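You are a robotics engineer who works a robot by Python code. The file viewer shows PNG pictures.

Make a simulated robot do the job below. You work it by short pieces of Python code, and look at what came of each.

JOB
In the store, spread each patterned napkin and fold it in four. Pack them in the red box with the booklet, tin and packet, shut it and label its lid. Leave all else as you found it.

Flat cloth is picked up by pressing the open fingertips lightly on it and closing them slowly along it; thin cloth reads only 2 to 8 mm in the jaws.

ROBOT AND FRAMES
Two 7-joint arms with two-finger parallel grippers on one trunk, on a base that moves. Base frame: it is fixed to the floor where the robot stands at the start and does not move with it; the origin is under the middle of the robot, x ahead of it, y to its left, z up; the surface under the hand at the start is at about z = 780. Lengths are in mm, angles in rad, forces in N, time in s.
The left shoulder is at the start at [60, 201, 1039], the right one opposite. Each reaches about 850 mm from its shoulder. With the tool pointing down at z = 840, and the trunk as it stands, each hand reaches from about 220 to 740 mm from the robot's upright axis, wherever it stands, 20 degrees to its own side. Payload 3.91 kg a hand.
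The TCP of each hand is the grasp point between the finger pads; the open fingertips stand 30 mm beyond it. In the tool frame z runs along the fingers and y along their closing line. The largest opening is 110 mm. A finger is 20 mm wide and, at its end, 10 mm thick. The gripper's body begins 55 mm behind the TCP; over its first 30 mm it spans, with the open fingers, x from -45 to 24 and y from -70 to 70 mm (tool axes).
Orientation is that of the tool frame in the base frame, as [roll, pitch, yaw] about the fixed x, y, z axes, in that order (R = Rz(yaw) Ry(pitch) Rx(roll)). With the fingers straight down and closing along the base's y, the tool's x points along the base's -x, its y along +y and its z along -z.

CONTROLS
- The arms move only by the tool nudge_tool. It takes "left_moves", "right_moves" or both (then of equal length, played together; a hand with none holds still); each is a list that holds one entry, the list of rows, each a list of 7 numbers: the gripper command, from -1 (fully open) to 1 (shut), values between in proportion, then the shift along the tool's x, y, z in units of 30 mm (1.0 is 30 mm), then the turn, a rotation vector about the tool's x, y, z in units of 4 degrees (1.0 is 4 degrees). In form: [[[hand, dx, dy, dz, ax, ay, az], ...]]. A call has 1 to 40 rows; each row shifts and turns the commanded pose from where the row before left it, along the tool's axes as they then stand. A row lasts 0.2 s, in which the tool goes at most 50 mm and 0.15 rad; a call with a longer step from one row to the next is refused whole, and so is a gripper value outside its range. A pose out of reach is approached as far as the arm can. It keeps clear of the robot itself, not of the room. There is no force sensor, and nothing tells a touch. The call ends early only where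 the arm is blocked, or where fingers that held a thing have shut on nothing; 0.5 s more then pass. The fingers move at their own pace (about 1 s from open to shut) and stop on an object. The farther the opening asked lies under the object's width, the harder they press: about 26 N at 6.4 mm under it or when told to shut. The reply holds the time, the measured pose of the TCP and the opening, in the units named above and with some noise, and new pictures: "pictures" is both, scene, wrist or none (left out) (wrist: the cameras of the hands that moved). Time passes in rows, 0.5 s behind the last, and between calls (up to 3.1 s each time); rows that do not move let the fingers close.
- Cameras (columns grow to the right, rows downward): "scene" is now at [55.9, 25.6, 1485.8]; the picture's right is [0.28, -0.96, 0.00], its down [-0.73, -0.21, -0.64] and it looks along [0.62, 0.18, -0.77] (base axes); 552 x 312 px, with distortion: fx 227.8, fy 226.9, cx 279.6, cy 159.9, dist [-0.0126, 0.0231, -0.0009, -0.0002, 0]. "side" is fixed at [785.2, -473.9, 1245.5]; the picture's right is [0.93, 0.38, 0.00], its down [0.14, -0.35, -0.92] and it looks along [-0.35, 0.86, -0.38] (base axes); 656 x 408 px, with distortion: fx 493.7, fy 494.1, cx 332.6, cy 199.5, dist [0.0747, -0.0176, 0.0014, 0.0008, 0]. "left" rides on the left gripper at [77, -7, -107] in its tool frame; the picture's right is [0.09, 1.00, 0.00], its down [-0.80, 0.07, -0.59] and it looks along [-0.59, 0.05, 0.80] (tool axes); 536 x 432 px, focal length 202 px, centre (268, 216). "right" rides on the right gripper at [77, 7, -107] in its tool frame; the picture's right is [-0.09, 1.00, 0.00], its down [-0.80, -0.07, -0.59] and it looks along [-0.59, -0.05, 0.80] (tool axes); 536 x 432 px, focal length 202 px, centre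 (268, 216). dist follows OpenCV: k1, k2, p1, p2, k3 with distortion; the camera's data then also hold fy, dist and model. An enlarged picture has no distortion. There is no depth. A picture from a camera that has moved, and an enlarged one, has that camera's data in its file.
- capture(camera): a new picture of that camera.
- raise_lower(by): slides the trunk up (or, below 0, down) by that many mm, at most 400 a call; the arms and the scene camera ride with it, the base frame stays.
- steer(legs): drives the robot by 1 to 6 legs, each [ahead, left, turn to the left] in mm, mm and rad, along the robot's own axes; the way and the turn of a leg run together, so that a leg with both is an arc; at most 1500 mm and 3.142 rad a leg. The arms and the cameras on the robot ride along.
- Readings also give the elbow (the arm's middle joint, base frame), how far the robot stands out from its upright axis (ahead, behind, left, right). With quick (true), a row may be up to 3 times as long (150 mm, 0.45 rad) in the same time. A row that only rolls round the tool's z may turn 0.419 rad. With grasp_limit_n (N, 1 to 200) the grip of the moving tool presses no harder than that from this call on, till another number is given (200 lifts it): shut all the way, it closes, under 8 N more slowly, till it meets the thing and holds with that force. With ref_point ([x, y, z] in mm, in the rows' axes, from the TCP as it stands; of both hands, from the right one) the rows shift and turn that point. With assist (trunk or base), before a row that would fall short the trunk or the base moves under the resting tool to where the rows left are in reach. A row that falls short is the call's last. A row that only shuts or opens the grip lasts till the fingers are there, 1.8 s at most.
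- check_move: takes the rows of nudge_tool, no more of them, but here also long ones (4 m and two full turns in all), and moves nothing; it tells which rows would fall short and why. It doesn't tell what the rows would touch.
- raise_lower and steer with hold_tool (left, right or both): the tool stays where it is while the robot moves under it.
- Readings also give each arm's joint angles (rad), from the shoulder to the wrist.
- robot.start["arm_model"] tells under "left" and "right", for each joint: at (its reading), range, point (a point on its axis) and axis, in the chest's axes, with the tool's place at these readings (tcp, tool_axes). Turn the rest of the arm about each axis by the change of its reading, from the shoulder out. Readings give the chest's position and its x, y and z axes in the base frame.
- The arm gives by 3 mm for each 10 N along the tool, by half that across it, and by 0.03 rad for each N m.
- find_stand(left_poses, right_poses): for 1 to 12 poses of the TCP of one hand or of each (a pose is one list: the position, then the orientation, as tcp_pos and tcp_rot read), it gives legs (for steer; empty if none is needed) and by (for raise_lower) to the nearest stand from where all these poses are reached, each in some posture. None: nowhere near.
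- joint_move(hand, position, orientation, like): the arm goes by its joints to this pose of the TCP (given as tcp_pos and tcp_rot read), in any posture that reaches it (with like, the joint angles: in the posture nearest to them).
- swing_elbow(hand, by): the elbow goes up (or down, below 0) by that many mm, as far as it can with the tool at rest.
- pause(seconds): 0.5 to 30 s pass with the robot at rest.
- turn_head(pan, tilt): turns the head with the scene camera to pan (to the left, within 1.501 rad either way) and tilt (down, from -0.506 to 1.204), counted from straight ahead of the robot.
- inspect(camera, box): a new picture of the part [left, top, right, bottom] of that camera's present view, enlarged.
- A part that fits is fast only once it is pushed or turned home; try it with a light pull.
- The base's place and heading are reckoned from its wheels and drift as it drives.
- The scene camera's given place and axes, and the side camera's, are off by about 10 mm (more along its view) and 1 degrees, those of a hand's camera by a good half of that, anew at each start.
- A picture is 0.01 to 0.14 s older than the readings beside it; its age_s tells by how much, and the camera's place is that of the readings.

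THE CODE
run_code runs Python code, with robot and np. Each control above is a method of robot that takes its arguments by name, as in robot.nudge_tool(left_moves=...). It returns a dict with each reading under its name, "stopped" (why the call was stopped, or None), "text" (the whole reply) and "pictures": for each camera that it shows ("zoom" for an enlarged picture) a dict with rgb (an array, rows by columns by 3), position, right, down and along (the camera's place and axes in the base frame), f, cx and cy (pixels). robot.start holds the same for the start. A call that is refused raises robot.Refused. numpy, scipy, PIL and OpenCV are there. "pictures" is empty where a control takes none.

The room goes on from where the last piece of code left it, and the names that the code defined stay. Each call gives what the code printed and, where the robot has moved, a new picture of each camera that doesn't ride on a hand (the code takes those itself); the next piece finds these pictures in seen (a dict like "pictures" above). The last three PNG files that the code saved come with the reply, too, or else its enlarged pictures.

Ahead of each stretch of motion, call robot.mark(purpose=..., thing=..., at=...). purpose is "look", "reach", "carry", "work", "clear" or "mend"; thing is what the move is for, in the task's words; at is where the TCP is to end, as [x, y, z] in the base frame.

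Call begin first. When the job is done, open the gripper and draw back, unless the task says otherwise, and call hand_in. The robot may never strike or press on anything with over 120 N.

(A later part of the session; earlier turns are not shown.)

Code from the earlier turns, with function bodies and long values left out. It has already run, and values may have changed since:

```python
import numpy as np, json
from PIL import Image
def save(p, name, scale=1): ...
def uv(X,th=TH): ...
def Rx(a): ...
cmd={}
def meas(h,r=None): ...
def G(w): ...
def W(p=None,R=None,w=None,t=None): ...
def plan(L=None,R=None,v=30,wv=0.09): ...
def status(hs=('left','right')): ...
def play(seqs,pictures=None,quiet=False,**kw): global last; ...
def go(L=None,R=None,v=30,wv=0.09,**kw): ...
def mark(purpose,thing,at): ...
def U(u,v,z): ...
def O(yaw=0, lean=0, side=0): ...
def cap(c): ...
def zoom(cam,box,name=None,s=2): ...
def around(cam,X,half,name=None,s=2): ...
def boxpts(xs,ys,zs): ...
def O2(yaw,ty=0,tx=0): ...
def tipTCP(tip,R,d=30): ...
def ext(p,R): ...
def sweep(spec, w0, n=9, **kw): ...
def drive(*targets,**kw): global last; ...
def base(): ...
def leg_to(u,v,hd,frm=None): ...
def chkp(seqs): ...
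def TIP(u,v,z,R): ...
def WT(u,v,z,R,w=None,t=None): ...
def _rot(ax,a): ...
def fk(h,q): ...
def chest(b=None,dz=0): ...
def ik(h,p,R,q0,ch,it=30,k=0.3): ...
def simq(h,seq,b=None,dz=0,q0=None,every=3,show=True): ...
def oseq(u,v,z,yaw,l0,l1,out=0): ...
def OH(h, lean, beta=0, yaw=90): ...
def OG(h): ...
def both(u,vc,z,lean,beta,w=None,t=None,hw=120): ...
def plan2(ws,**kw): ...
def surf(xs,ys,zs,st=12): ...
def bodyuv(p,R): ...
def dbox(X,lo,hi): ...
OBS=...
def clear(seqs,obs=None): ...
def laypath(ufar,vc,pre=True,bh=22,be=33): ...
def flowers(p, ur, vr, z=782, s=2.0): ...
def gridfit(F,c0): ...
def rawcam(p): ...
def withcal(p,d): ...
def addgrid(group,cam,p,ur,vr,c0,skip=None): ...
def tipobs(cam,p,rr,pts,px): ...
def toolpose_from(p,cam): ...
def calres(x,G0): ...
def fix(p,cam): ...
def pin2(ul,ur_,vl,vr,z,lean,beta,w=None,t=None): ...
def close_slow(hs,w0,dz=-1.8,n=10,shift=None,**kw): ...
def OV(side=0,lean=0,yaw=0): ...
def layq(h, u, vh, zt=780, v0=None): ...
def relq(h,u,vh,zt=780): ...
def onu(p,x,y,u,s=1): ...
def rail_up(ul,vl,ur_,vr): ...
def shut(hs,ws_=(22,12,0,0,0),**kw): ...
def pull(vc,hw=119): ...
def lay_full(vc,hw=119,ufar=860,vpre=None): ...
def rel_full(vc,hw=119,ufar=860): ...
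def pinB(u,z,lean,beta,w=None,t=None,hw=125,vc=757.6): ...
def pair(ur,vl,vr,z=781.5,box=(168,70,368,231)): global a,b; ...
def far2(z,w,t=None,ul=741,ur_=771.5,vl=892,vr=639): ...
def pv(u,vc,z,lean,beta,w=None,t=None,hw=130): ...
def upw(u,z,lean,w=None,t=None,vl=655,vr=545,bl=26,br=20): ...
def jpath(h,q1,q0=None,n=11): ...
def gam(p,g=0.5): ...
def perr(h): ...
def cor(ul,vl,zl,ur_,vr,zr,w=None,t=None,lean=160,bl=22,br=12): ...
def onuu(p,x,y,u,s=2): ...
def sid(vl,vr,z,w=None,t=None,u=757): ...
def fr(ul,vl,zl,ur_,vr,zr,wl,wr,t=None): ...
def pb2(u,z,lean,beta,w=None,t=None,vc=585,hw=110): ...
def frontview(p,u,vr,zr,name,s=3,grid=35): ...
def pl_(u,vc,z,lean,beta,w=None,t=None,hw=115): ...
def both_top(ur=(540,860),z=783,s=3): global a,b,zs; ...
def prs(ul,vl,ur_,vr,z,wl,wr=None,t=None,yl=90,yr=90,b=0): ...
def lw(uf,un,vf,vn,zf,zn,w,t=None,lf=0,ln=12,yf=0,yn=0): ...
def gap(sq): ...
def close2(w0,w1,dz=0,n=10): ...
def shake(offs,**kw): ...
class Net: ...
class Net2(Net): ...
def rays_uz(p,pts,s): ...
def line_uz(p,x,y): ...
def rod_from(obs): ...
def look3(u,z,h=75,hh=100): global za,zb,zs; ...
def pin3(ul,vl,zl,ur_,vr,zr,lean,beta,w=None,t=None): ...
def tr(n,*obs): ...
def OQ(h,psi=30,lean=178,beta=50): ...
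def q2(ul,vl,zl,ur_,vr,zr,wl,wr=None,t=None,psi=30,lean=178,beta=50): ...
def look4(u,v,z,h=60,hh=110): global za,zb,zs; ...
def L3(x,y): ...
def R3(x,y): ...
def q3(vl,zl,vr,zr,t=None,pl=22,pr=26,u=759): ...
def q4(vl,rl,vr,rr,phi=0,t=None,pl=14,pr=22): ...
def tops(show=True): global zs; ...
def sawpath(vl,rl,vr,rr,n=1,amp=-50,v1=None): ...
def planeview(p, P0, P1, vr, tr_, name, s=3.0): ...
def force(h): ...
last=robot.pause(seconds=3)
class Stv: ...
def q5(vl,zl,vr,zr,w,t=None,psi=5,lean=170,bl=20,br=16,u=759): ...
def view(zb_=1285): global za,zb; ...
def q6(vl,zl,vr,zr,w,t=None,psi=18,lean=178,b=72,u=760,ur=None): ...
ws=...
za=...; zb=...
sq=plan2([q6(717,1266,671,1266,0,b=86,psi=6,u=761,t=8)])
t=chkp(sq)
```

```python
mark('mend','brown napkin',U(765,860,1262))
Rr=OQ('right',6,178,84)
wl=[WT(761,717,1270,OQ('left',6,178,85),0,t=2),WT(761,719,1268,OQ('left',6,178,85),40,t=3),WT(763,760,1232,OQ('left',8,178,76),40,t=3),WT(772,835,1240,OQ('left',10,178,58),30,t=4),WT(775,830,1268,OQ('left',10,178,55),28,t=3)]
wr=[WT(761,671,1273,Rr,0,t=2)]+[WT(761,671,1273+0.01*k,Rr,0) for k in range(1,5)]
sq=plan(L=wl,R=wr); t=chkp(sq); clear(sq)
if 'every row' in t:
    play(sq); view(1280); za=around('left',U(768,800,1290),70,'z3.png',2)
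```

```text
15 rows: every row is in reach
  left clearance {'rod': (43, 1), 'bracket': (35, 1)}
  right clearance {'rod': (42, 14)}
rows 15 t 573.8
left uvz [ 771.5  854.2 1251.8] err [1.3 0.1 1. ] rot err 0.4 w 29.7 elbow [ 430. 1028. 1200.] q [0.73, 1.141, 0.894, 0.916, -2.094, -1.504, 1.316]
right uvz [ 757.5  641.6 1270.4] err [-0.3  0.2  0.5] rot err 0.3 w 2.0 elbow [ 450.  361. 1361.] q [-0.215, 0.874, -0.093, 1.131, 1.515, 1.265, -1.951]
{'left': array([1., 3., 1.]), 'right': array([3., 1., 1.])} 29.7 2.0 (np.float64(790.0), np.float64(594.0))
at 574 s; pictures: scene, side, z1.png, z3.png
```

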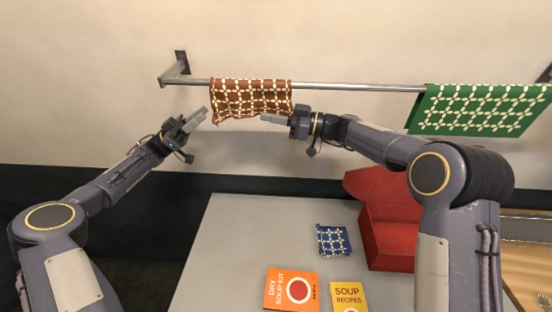

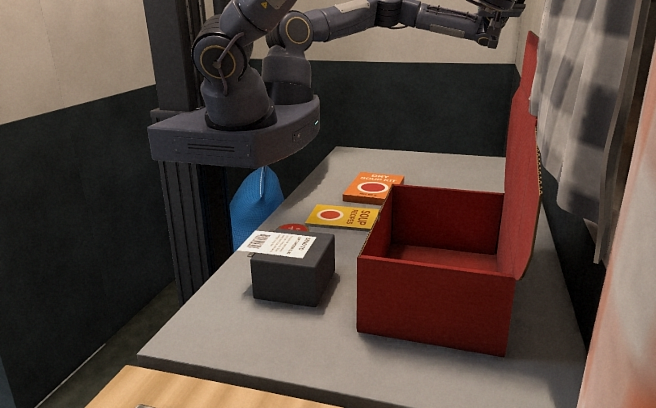

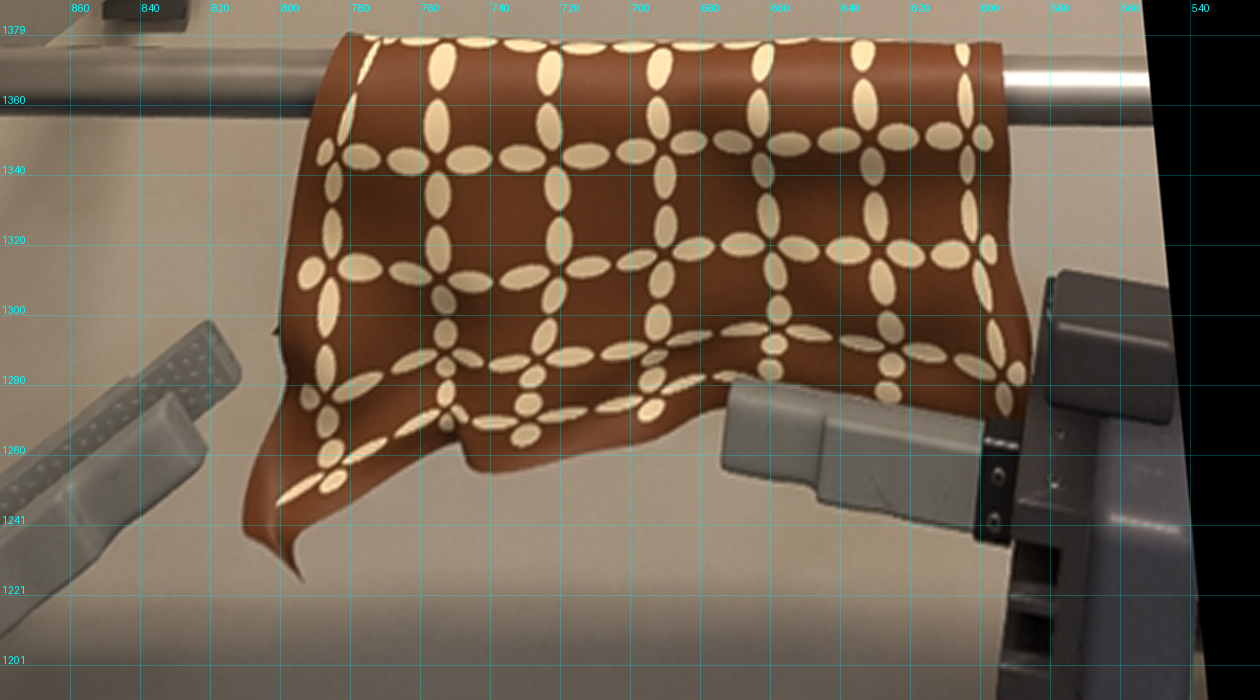

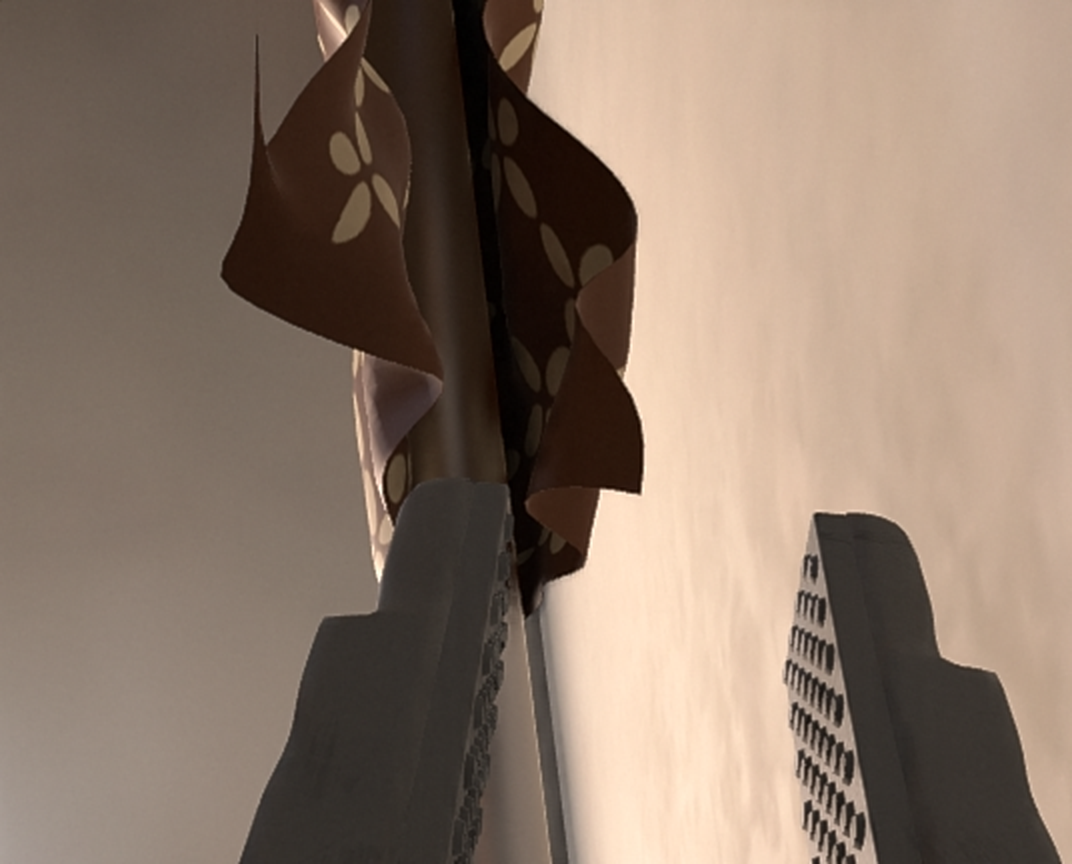

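```python
import time, inspect as _i
status()
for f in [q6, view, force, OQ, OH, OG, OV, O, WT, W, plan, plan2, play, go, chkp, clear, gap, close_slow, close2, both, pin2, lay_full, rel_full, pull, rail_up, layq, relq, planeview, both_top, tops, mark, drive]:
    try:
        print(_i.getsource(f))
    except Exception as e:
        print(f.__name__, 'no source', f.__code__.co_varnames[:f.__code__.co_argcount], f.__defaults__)
```

```text
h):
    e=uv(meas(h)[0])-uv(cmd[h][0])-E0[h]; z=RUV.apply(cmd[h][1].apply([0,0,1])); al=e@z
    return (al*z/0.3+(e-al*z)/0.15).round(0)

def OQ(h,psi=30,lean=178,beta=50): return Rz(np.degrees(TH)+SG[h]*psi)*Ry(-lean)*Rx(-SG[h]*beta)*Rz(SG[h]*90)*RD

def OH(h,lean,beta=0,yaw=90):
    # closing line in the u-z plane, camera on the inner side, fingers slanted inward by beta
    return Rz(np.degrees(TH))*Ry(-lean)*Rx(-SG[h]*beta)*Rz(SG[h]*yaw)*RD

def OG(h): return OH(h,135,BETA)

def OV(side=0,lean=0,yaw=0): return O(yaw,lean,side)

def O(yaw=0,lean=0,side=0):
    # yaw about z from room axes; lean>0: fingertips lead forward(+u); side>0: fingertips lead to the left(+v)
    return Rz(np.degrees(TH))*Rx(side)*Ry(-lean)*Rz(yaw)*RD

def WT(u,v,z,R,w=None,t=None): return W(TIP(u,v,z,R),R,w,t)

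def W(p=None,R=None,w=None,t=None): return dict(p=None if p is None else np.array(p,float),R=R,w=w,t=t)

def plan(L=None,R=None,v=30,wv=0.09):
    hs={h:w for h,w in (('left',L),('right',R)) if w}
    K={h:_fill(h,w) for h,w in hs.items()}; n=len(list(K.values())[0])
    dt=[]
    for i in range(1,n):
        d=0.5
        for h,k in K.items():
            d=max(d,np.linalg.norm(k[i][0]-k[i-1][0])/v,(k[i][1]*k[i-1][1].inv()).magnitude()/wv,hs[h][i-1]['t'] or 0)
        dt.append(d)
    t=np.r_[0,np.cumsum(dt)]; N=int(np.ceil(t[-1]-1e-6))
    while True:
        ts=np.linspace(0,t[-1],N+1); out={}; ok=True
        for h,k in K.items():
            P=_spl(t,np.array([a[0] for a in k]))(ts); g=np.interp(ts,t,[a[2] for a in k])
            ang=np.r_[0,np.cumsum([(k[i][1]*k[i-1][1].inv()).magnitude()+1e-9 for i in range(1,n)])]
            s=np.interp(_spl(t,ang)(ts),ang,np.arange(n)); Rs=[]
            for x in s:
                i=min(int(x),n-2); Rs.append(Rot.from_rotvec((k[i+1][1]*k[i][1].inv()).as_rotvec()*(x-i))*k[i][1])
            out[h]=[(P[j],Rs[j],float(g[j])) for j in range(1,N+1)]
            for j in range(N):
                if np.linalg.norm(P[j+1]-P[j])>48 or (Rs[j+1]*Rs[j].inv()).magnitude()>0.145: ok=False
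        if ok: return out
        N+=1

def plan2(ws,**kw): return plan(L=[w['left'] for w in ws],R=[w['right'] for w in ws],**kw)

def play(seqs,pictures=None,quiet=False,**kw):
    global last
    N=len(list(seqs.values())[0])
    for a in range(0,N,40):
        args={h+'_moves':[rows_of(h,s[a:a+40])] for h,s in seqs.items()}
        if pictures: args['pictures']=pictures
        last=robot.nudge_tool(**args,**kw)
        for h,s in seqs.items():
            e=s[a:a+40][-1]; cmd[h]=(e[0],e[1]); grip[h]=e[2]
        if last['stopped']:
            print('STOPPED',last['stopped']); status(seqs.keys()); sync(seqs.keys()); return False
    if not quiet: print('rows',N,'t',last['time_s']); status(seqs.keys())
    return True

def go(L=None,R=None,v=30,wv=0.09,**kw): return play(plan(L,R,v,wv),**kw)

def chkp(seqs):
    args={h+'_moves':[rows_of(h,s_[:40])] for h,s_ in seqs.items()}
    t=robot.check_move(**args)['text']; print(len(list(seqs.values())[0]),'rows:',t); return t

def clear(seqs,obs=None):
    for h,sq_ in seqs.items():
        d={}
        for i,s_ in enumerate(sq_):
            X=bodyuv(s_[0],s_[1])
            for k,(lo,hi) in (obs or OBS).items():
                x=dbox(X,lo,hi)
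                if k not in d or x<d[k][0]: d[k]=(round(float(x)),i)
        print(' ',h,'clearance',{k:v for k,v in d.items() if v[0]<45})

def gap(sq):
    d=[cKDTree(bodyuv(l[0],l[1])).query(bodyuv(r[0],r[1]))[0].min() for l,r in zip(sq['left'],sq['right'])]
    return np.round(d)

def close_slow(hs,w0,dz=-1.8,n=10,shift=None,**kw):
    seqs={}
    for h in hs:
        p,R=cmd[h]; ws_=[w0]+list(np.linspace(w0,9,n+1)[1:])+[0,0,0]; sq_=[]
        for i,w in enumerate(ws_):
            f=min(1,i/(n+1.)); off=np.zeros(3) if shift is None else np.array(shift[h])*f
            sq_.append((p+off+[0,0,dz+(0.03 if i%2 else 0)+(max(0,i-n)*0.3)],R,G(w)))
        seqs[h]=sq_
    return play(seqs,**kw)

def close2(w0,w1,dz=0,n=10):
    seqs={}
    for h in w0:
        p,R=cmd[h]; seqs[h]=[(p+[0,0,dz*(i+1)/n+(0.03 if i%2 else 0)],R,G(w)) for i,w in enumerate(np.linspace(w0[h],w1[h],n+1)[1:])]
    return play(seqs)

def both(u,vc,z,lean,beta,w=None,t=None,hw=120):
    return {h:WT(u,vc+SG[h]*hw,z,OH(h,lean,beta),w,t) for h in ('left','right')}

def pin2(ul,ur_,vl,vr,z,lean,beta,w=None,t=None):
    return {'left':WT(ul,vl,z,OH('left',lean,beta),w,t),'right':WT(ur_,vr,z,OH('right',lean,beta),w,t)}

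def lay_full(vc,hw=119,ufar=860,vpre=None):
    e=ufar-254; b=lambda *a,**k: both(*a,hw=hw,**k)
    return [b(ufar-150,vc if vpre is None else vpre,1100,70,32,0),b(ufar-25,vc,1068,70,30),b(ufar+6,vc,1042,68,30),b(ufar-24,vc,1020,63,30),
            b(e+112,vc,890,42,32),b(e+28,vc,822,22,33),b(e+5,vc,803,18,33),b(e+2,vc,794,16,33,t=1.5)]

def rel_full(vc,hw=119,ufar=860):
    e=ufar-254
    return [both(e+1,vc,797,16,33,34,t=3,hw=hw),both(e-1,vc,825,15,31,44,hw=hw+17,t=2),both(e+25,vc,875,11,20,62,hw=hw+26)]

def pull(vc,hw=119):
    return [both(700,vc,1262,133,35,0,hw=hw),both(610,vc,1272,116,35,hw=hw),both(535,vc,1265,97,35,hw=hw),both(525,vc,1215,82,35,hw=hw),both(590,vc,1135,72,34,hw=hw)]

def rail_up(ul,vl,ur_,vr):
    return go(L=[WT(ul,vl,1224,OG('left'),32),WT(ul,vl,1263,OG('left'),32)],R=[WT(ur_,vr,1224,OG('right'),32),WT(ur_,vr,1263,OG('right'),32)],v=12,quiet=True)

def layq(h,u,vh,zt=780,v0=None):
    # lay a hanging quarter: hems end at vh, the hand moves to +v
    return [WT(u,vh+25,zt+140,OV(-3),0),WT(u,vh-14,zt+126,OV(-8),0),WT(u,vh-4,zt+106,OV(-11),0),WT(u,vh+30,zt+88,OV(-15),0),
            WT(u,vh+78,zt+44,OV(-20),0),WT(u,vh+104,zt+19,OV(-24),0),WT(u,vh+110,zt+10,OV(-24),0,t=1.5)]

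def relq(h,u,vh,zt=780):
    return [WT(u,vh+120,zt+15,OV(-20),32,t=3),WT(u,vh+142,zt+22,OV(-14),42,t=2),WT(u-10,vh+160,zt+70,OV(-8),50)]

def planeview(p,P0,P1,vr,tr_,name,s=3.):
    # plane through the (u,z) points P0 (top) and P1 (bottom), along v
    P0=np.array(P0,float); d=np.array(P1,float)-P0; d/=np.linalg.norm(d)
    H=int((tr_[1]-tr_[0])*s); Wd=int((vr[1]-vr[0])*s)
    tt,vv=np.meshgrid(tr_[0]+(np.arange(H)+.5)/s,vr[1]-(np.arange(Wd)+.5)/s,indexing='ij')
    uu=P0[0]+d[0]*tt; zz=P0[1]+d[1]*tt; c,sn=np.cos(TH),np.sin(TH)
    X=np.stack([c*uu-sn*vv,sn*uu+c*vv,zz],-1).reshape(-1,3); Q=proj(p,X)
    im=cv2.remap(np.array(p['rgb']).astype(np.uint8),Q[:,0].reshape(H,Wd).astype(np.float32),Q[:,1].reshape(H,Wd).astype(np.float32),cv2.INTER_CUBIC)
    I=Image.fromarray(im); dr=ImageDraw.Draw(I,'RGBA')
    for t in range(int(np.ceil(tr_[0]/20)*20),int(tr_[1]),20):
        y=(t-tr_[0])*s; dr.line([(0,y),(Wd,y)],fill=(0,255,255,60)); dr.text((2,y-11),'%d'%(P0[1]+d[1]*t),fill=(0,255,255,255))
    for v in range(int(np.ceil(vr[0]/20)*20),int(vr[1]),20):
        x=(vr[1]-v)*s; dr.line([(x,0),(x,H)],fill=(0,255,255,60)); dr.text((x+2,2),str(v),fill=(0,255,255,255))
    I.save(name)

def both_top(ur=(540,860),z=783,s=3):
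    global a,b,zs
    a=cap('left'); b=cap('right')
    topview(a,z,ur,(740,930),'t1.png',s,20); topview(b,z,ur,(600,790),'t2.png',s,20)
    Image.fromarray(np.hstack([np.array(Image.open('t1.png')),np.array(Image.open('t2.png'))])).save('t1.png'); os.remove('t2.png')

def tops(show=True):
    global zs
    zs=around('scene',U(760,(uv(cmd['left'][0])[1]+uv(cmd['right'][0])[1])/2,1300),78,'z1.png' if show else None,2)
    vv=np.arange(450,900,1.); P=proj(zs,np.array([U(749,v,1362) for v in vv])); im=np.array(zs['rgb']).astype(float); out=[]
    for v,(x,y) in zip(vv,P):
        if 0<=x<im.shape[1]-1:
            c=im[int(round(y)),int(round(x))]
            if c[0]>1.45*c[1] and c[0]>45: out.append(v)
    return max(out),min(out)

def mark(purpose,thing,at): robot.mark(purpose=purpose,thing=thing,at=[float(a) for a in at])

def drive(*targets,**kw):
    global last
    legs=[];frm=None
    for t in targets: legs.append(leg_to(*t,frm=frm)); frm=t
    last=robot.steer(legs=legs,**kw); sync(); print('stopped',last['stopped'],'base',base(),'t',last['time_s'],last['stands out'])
at 574 s; pictures: none, as the robot has not moved
```

```python
status()
zs=around('scene',U(760,700,1300),70,'z1.png',2)
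a=cap('left'); b=cap('right')
save(a,'l.png',2); save(b,'r.png',2)
```

```text
left uvz [ 771.5  854.2 1251.8] err [1.3 0.1 1. ] rot err 0.4 w 29.7 elbow [ 430. 1028. 1200.] q [0.73, 1.141, 0.894, 0.916, -2.094, -1.504, 1.316]
right uvz [ 757.5  641.6 1270.4] err [-0.3  0.2  0.5] rot err 0.3 w 2.0 elbow [ 450.  361. 1361.] q [-0.215, 0.874, -0.093, 1.131, 1.515, 1.265, -1.951]
at 574 s; pictures: z1.png, l.png, r.png
```

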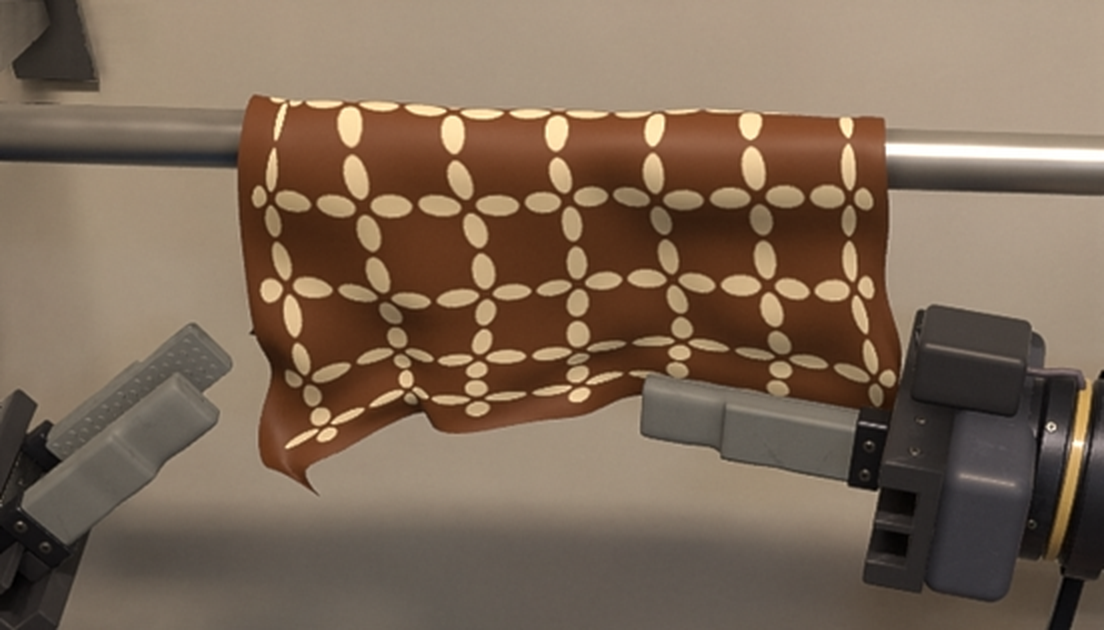

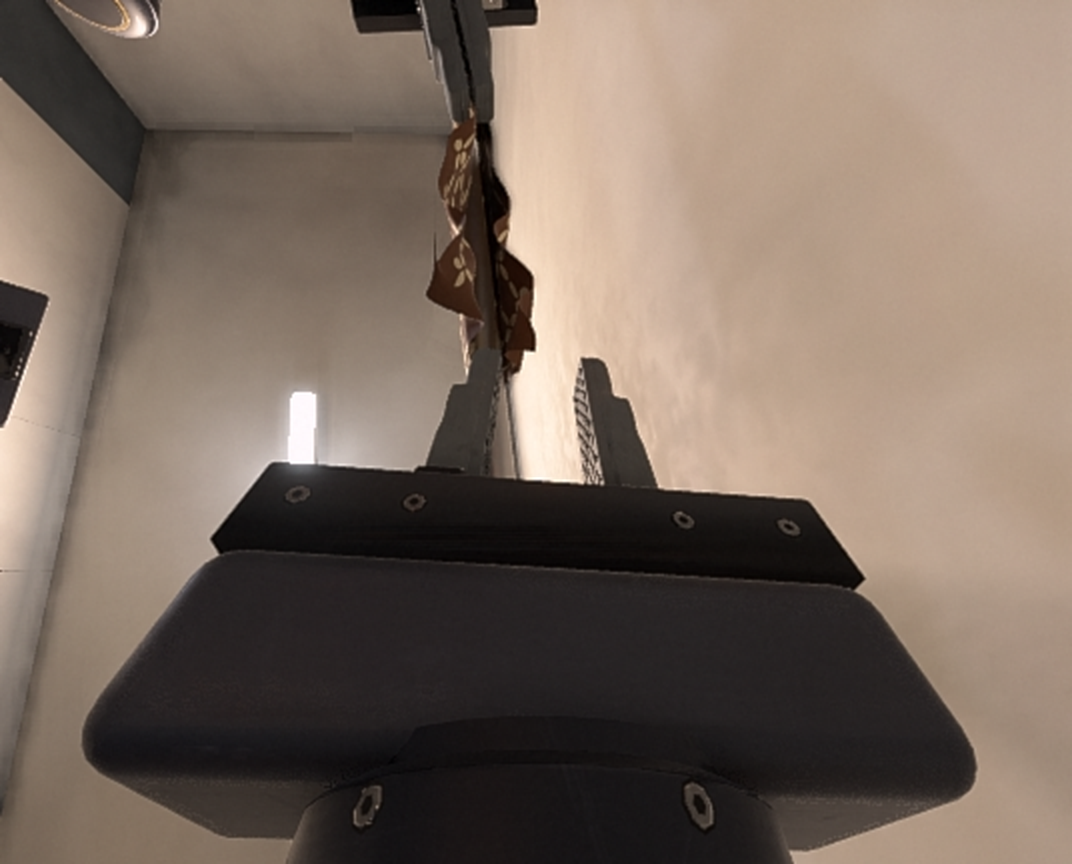

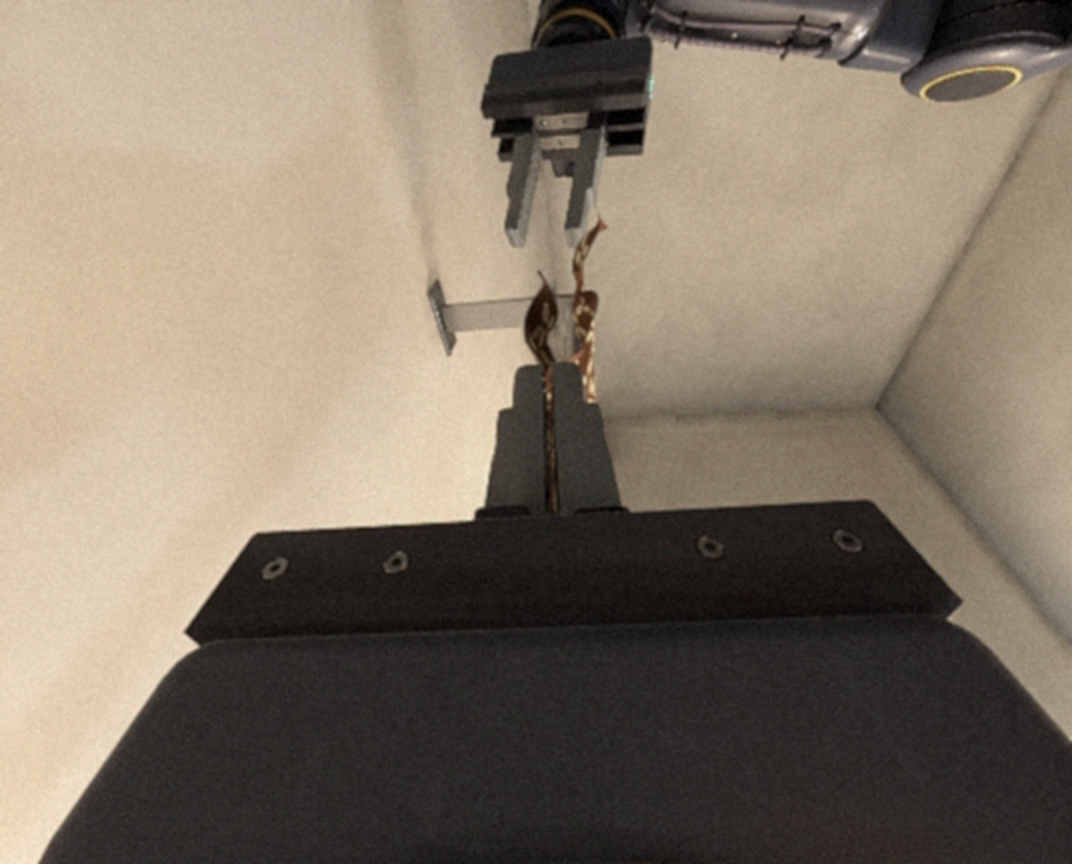

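```python
tr('back corner',(zs,250,333),(b,540,272),(a,535,350))
tr('back corner2',(zs,250,333),(b,540,272))
tr('front corner',(zs,318,495),(b,603,225))
tr('front corner',(zs,318,495),(a,480,318))
zb=zoom('right',[230,90,330,190],'z2.png',2)
za=zoom('left',[195,50,315,200],'z3.png',2)
view(1285)
```

```text
back corner [ 778.9  811.  1282.6] [0.2, 0.7, 0.7]
back corner2 [ 779.5  811.1 1282.4] [0.0, 0.0]
front corner [ 737.2  782.3 1247.4] [2.6, 2.6]
front corner [ 753.   801.5 1243. ] [15.4, 15.4]
{'left': array([1., 3., 1.]), 'right': array([3., 1., 1.])} 29.7 2.0 (np.float64(790.0), np.float64(594.0))
at 574 s; pictures: z2.png, z3.png, z1.png
```

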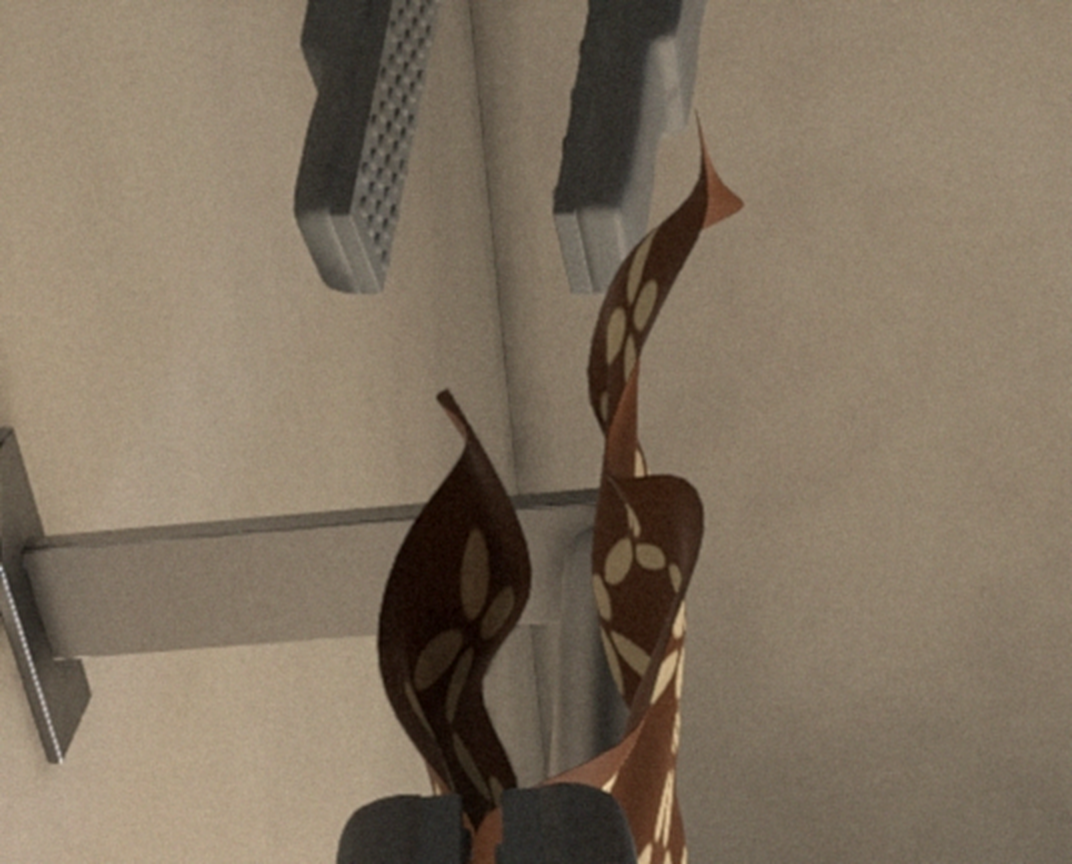

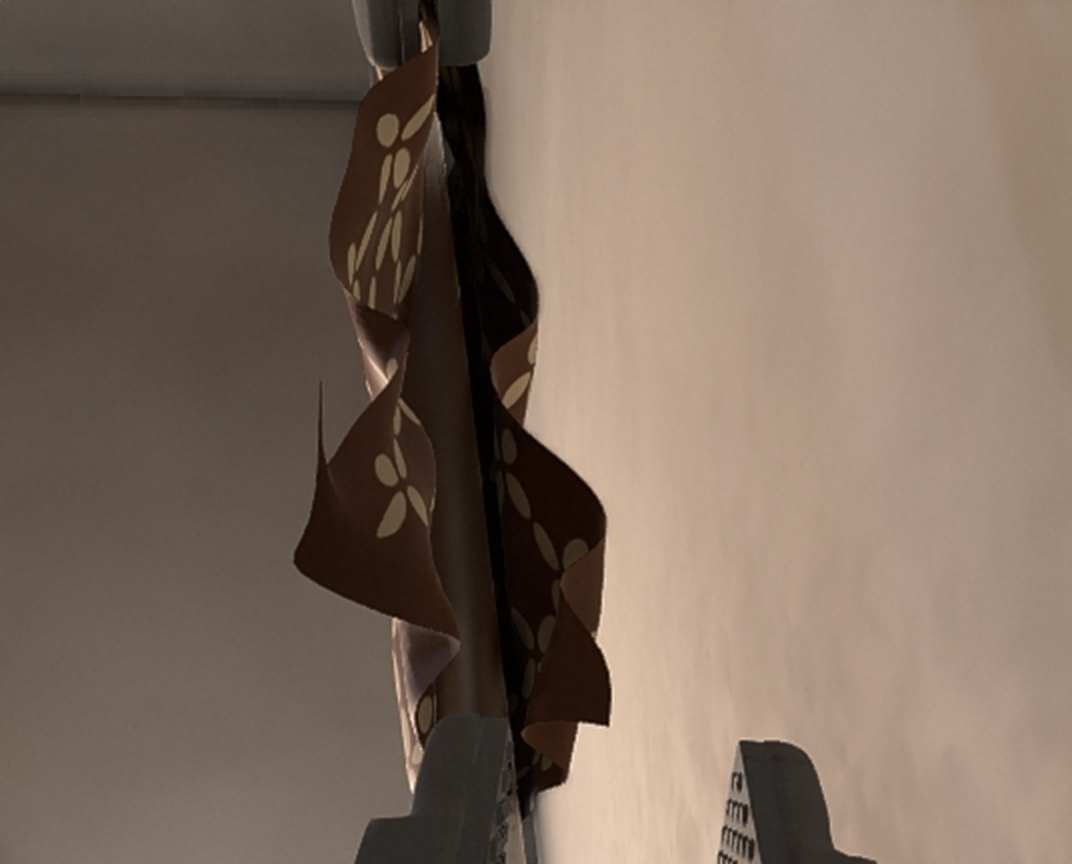

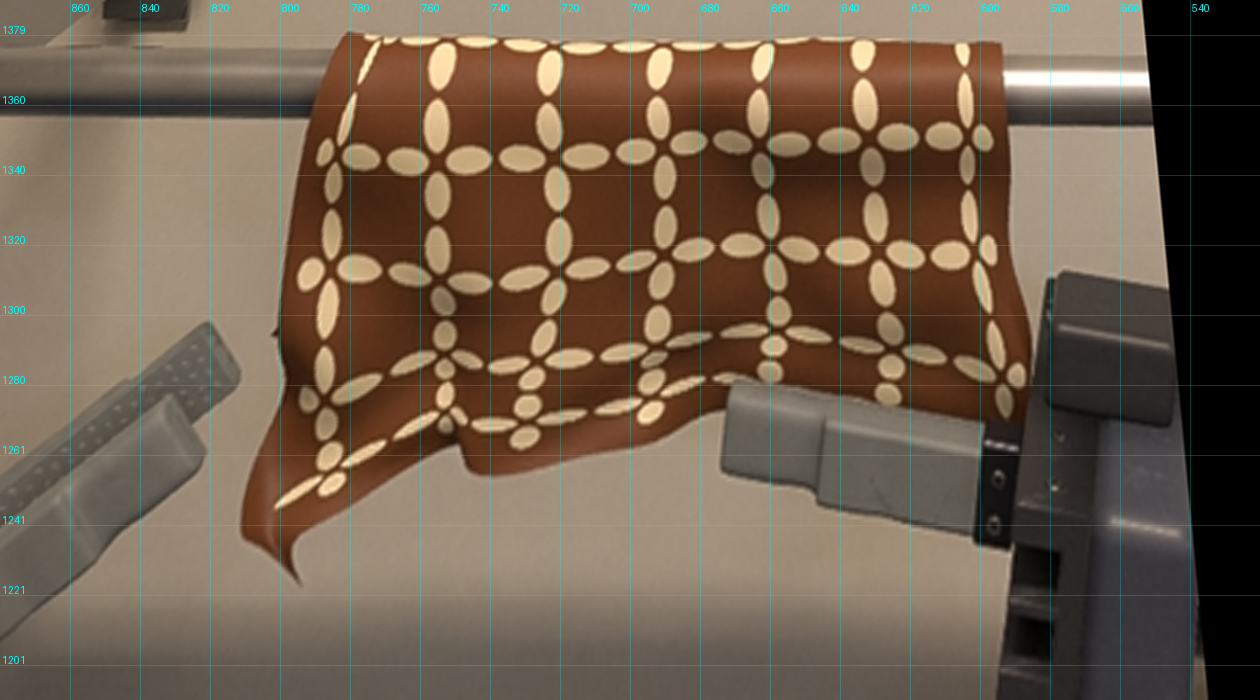

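```python
R_=OQ('left',10,178,55)
mark('mend','brown patterned napkin',TIP(776,792,1294,R_))
sq=plan(L=[WT(776.5,812,1280,R_,27),WT(776.5,792,1294,R_,26)],v=10)
play(sq,quiet=True)
za=zoom('left',[195,90,315,240],'z3.png',2); zb=zoom('right',[230,90,330,190],'z2.png',2); view(1285)
```

```text
{'left': array([ 3.,  0., -1.]), 'right': array([3., 0., 1.])} 26.9 2.0 (np.float64(790.0), np.float64(594.0))
at 575 s; pictures: scene, side, z3.png, z2.png, z1.png
```

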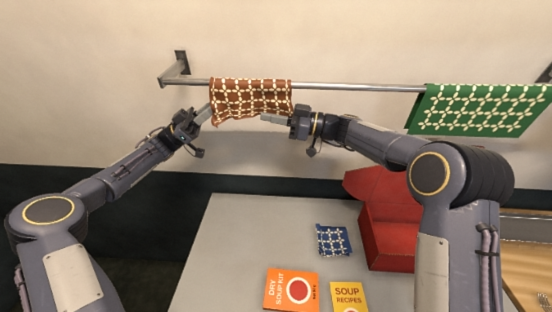

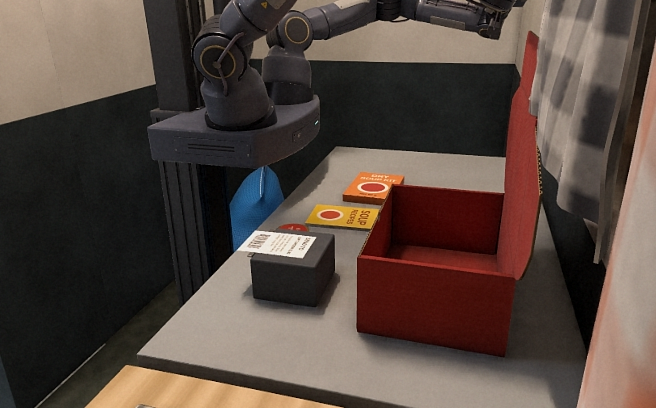

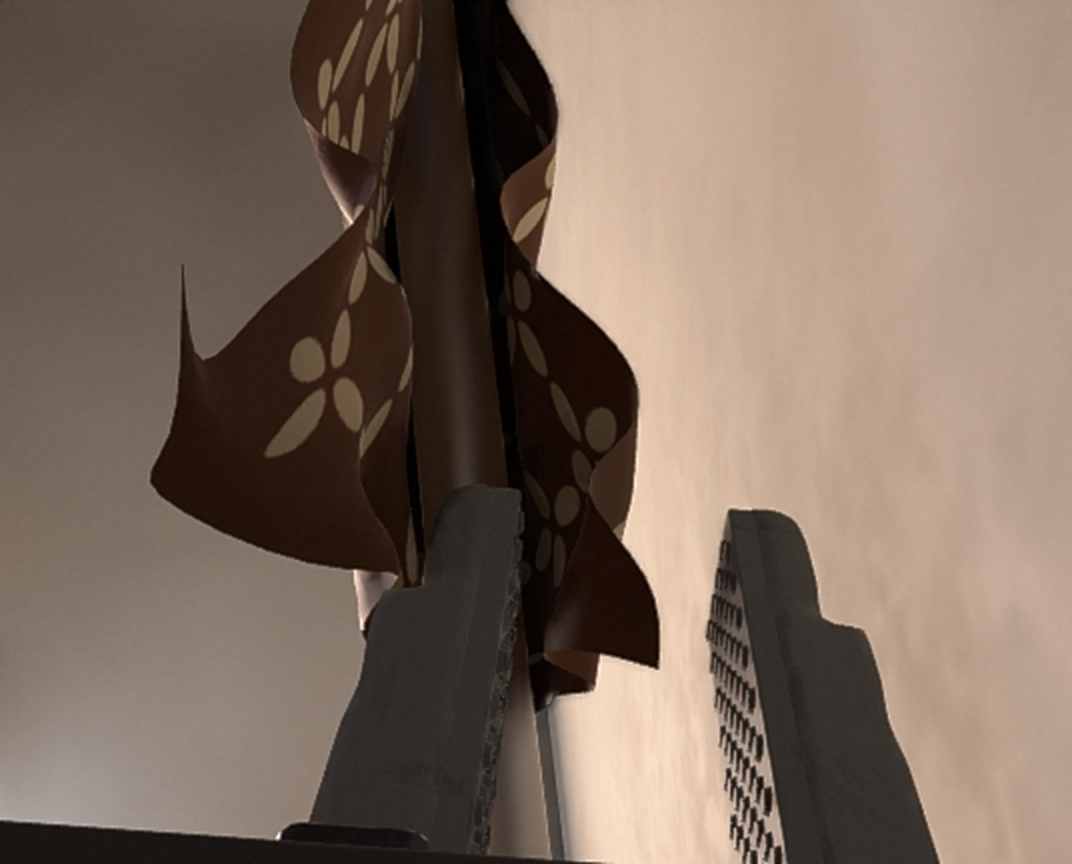

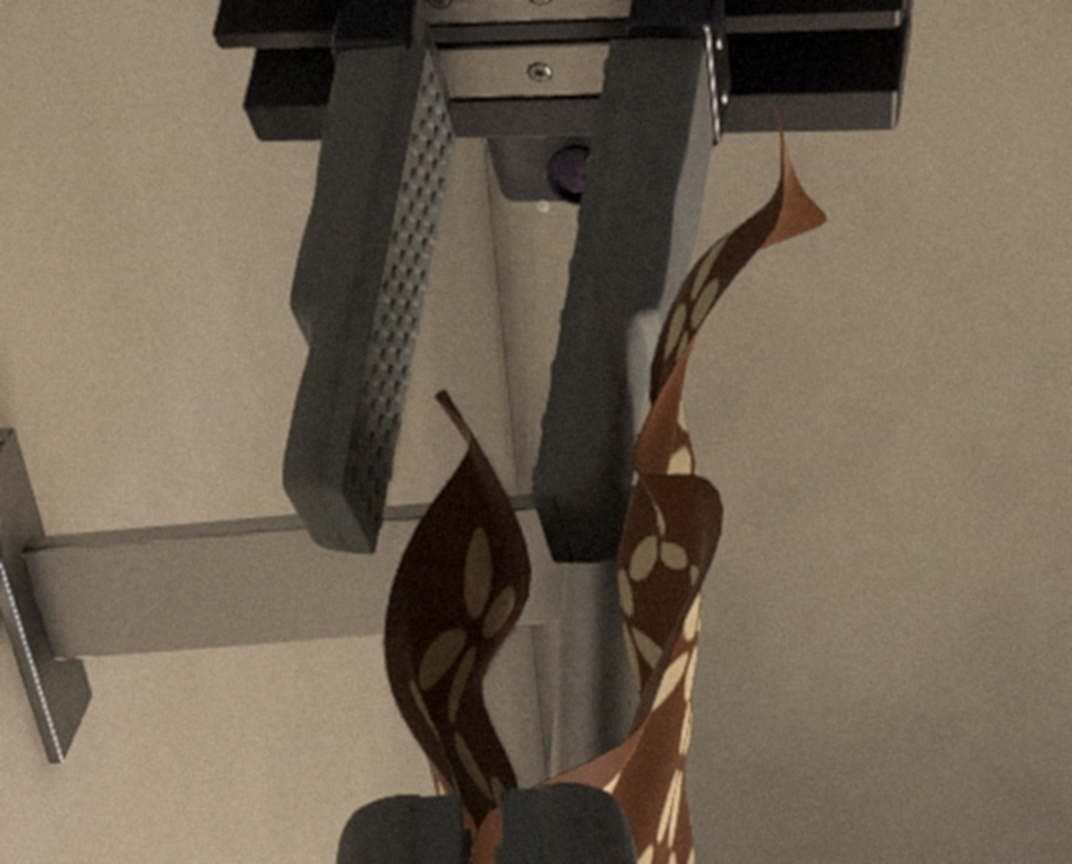

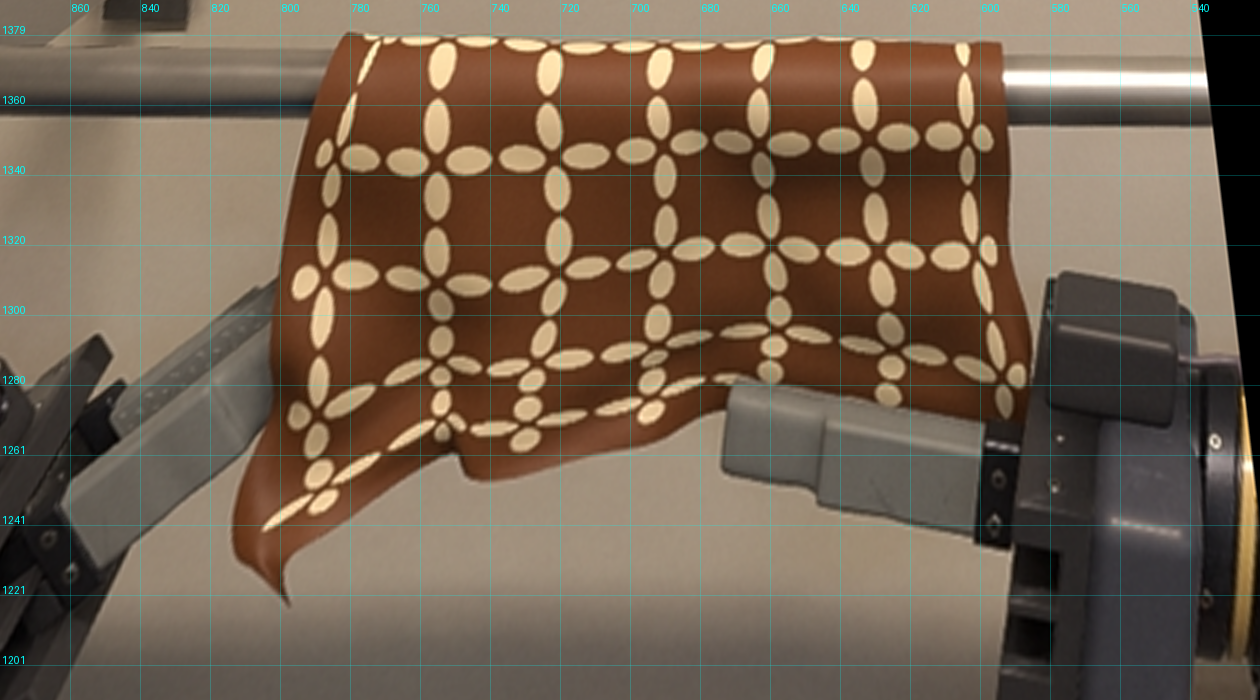

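```python
mark('mend','brown patterned napkin',TIP(772,796,1270,R_))
sq=plan(L=[WT(776.5,792,1294,R_,0,t=1)]); play(sq,quiet=True); print(last['left_grip_width'])
if last['left_grip_width']>0.3:
    sq=plan(L=[WT(772,796,1270,R_,0)],v=8); play(sq,quiet=True)
za=zoom('left',[195,90,315,240],'z3.png',2); zb=zoom('right',[230,90,330,190],'z2.png',2); view(1285)
```

```text
1.7
{'left': array([ 3., -0., -1.]), 'right': array([2., 1., 2.])} 1.7 2.0 (np.float64(790.0), np.float64(597.0))
at 578 s; pictures: scene, side, z3.png, z2.png, z1.png
```

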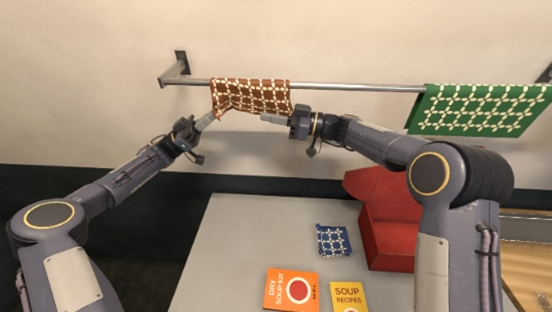

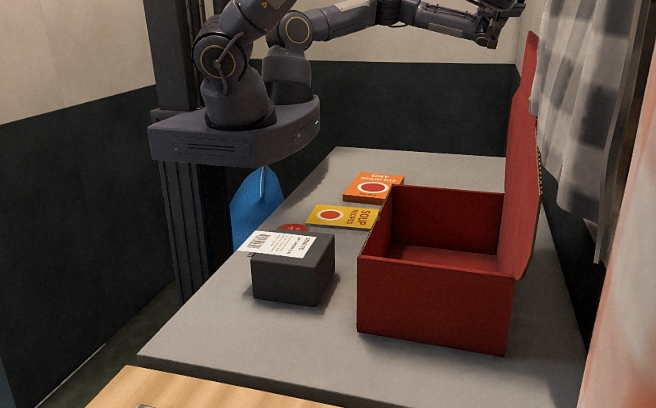

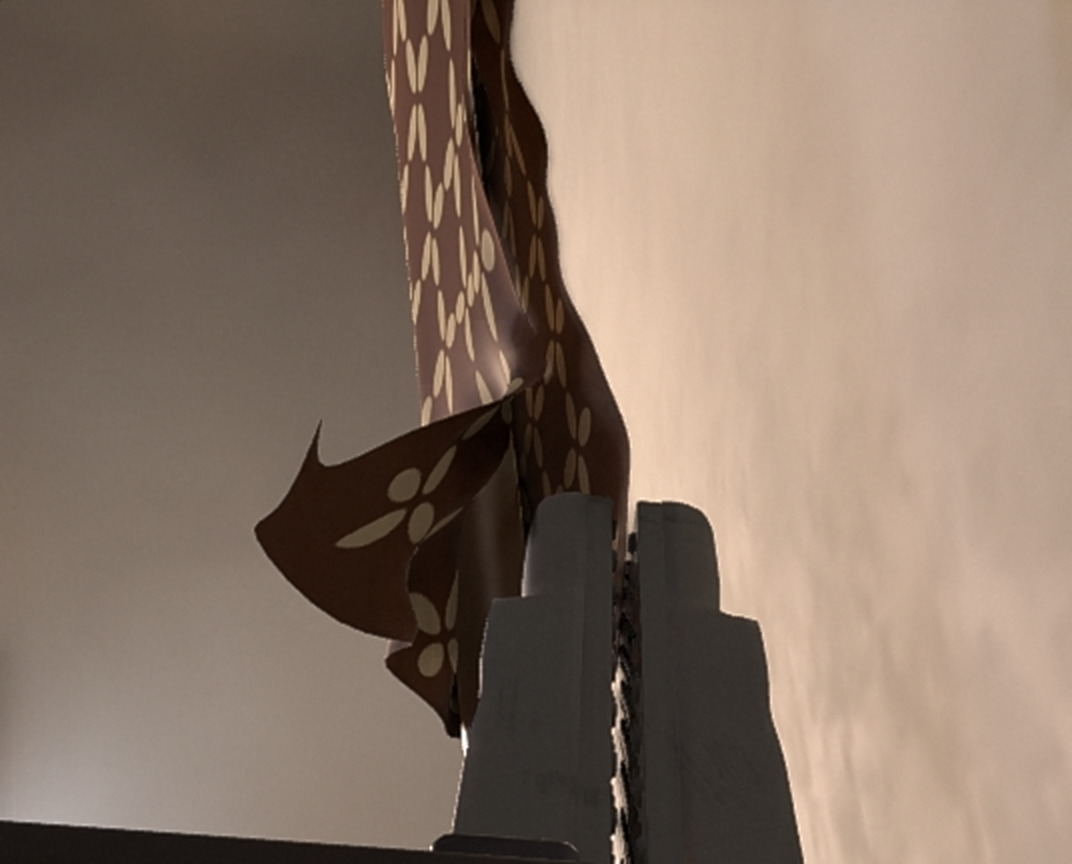

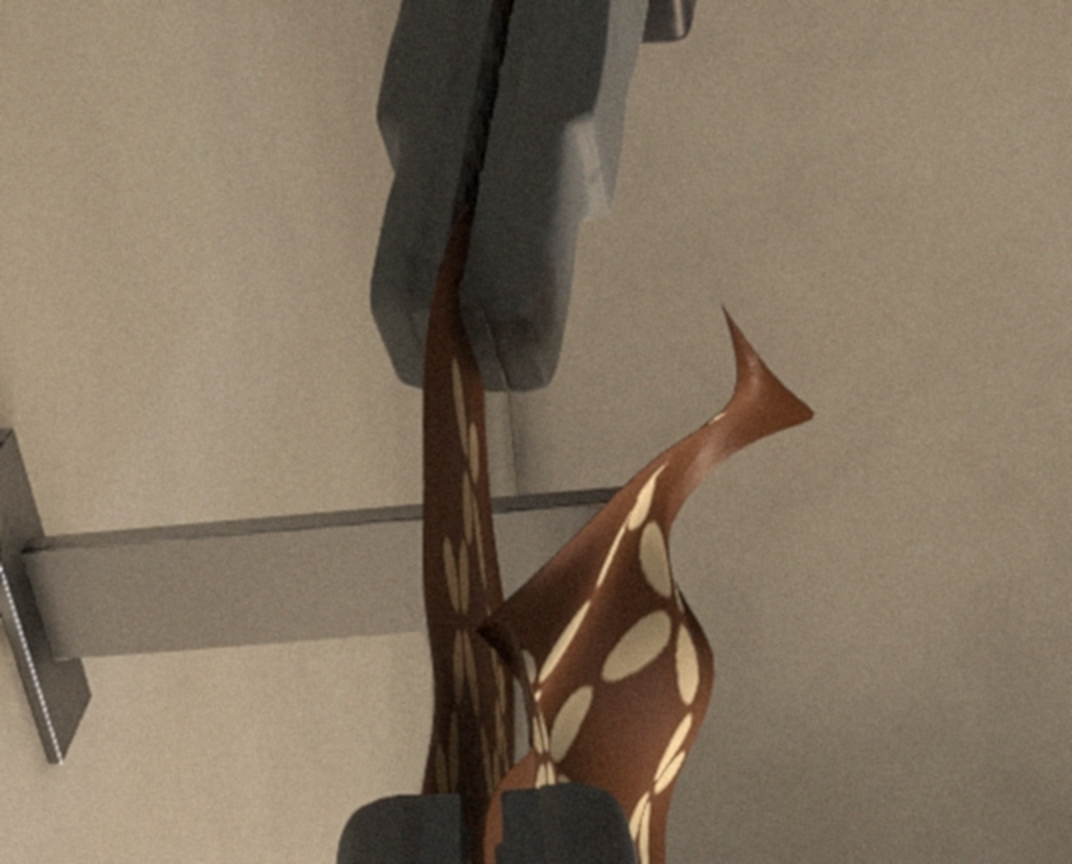

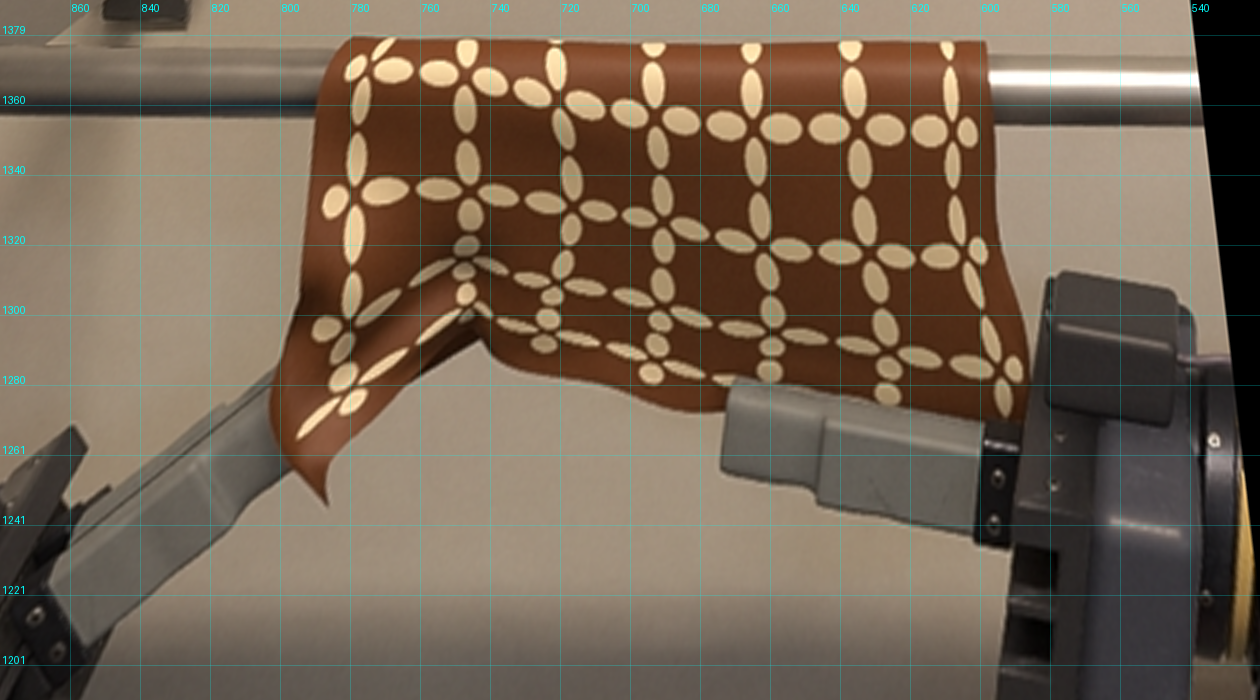

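```python
R2=OQ('left',6,178,80)
mark('mend','brown patterned napkin',TIP(758,738,1288,R2))
sq=plan(L=[WT(772,796,1271,R_,24,t=2),WT(768,826,1256,OQ('left',9,178,62),40),WT(756,826,1266,OQ('left',7,178,74),72,t=2),WT(756,780,1280,R2,72),WT(758,738,1288,R2,66)],v=14)
chkp(sq); clear(sq); play(sq,quiet=True)
za=zoom('left',[175,90,335,290],'z3.png',2); zb=zoom('right',[215,70,345,200],'z2.png',2); view(1285)
```

```text
14 rows: every row is in reach
  left clearance {'rod': (33, 13), 'bracket': (30, 12)}
{'left': array([0., 1., 0.]), 'right': array([ 3., -0.,  1.])} 65.5 2.0 (np.float64(788.0), np.float64(594.0))
at 581 s; pictures: scene, side, z3.png, z2.png, z1.png
```

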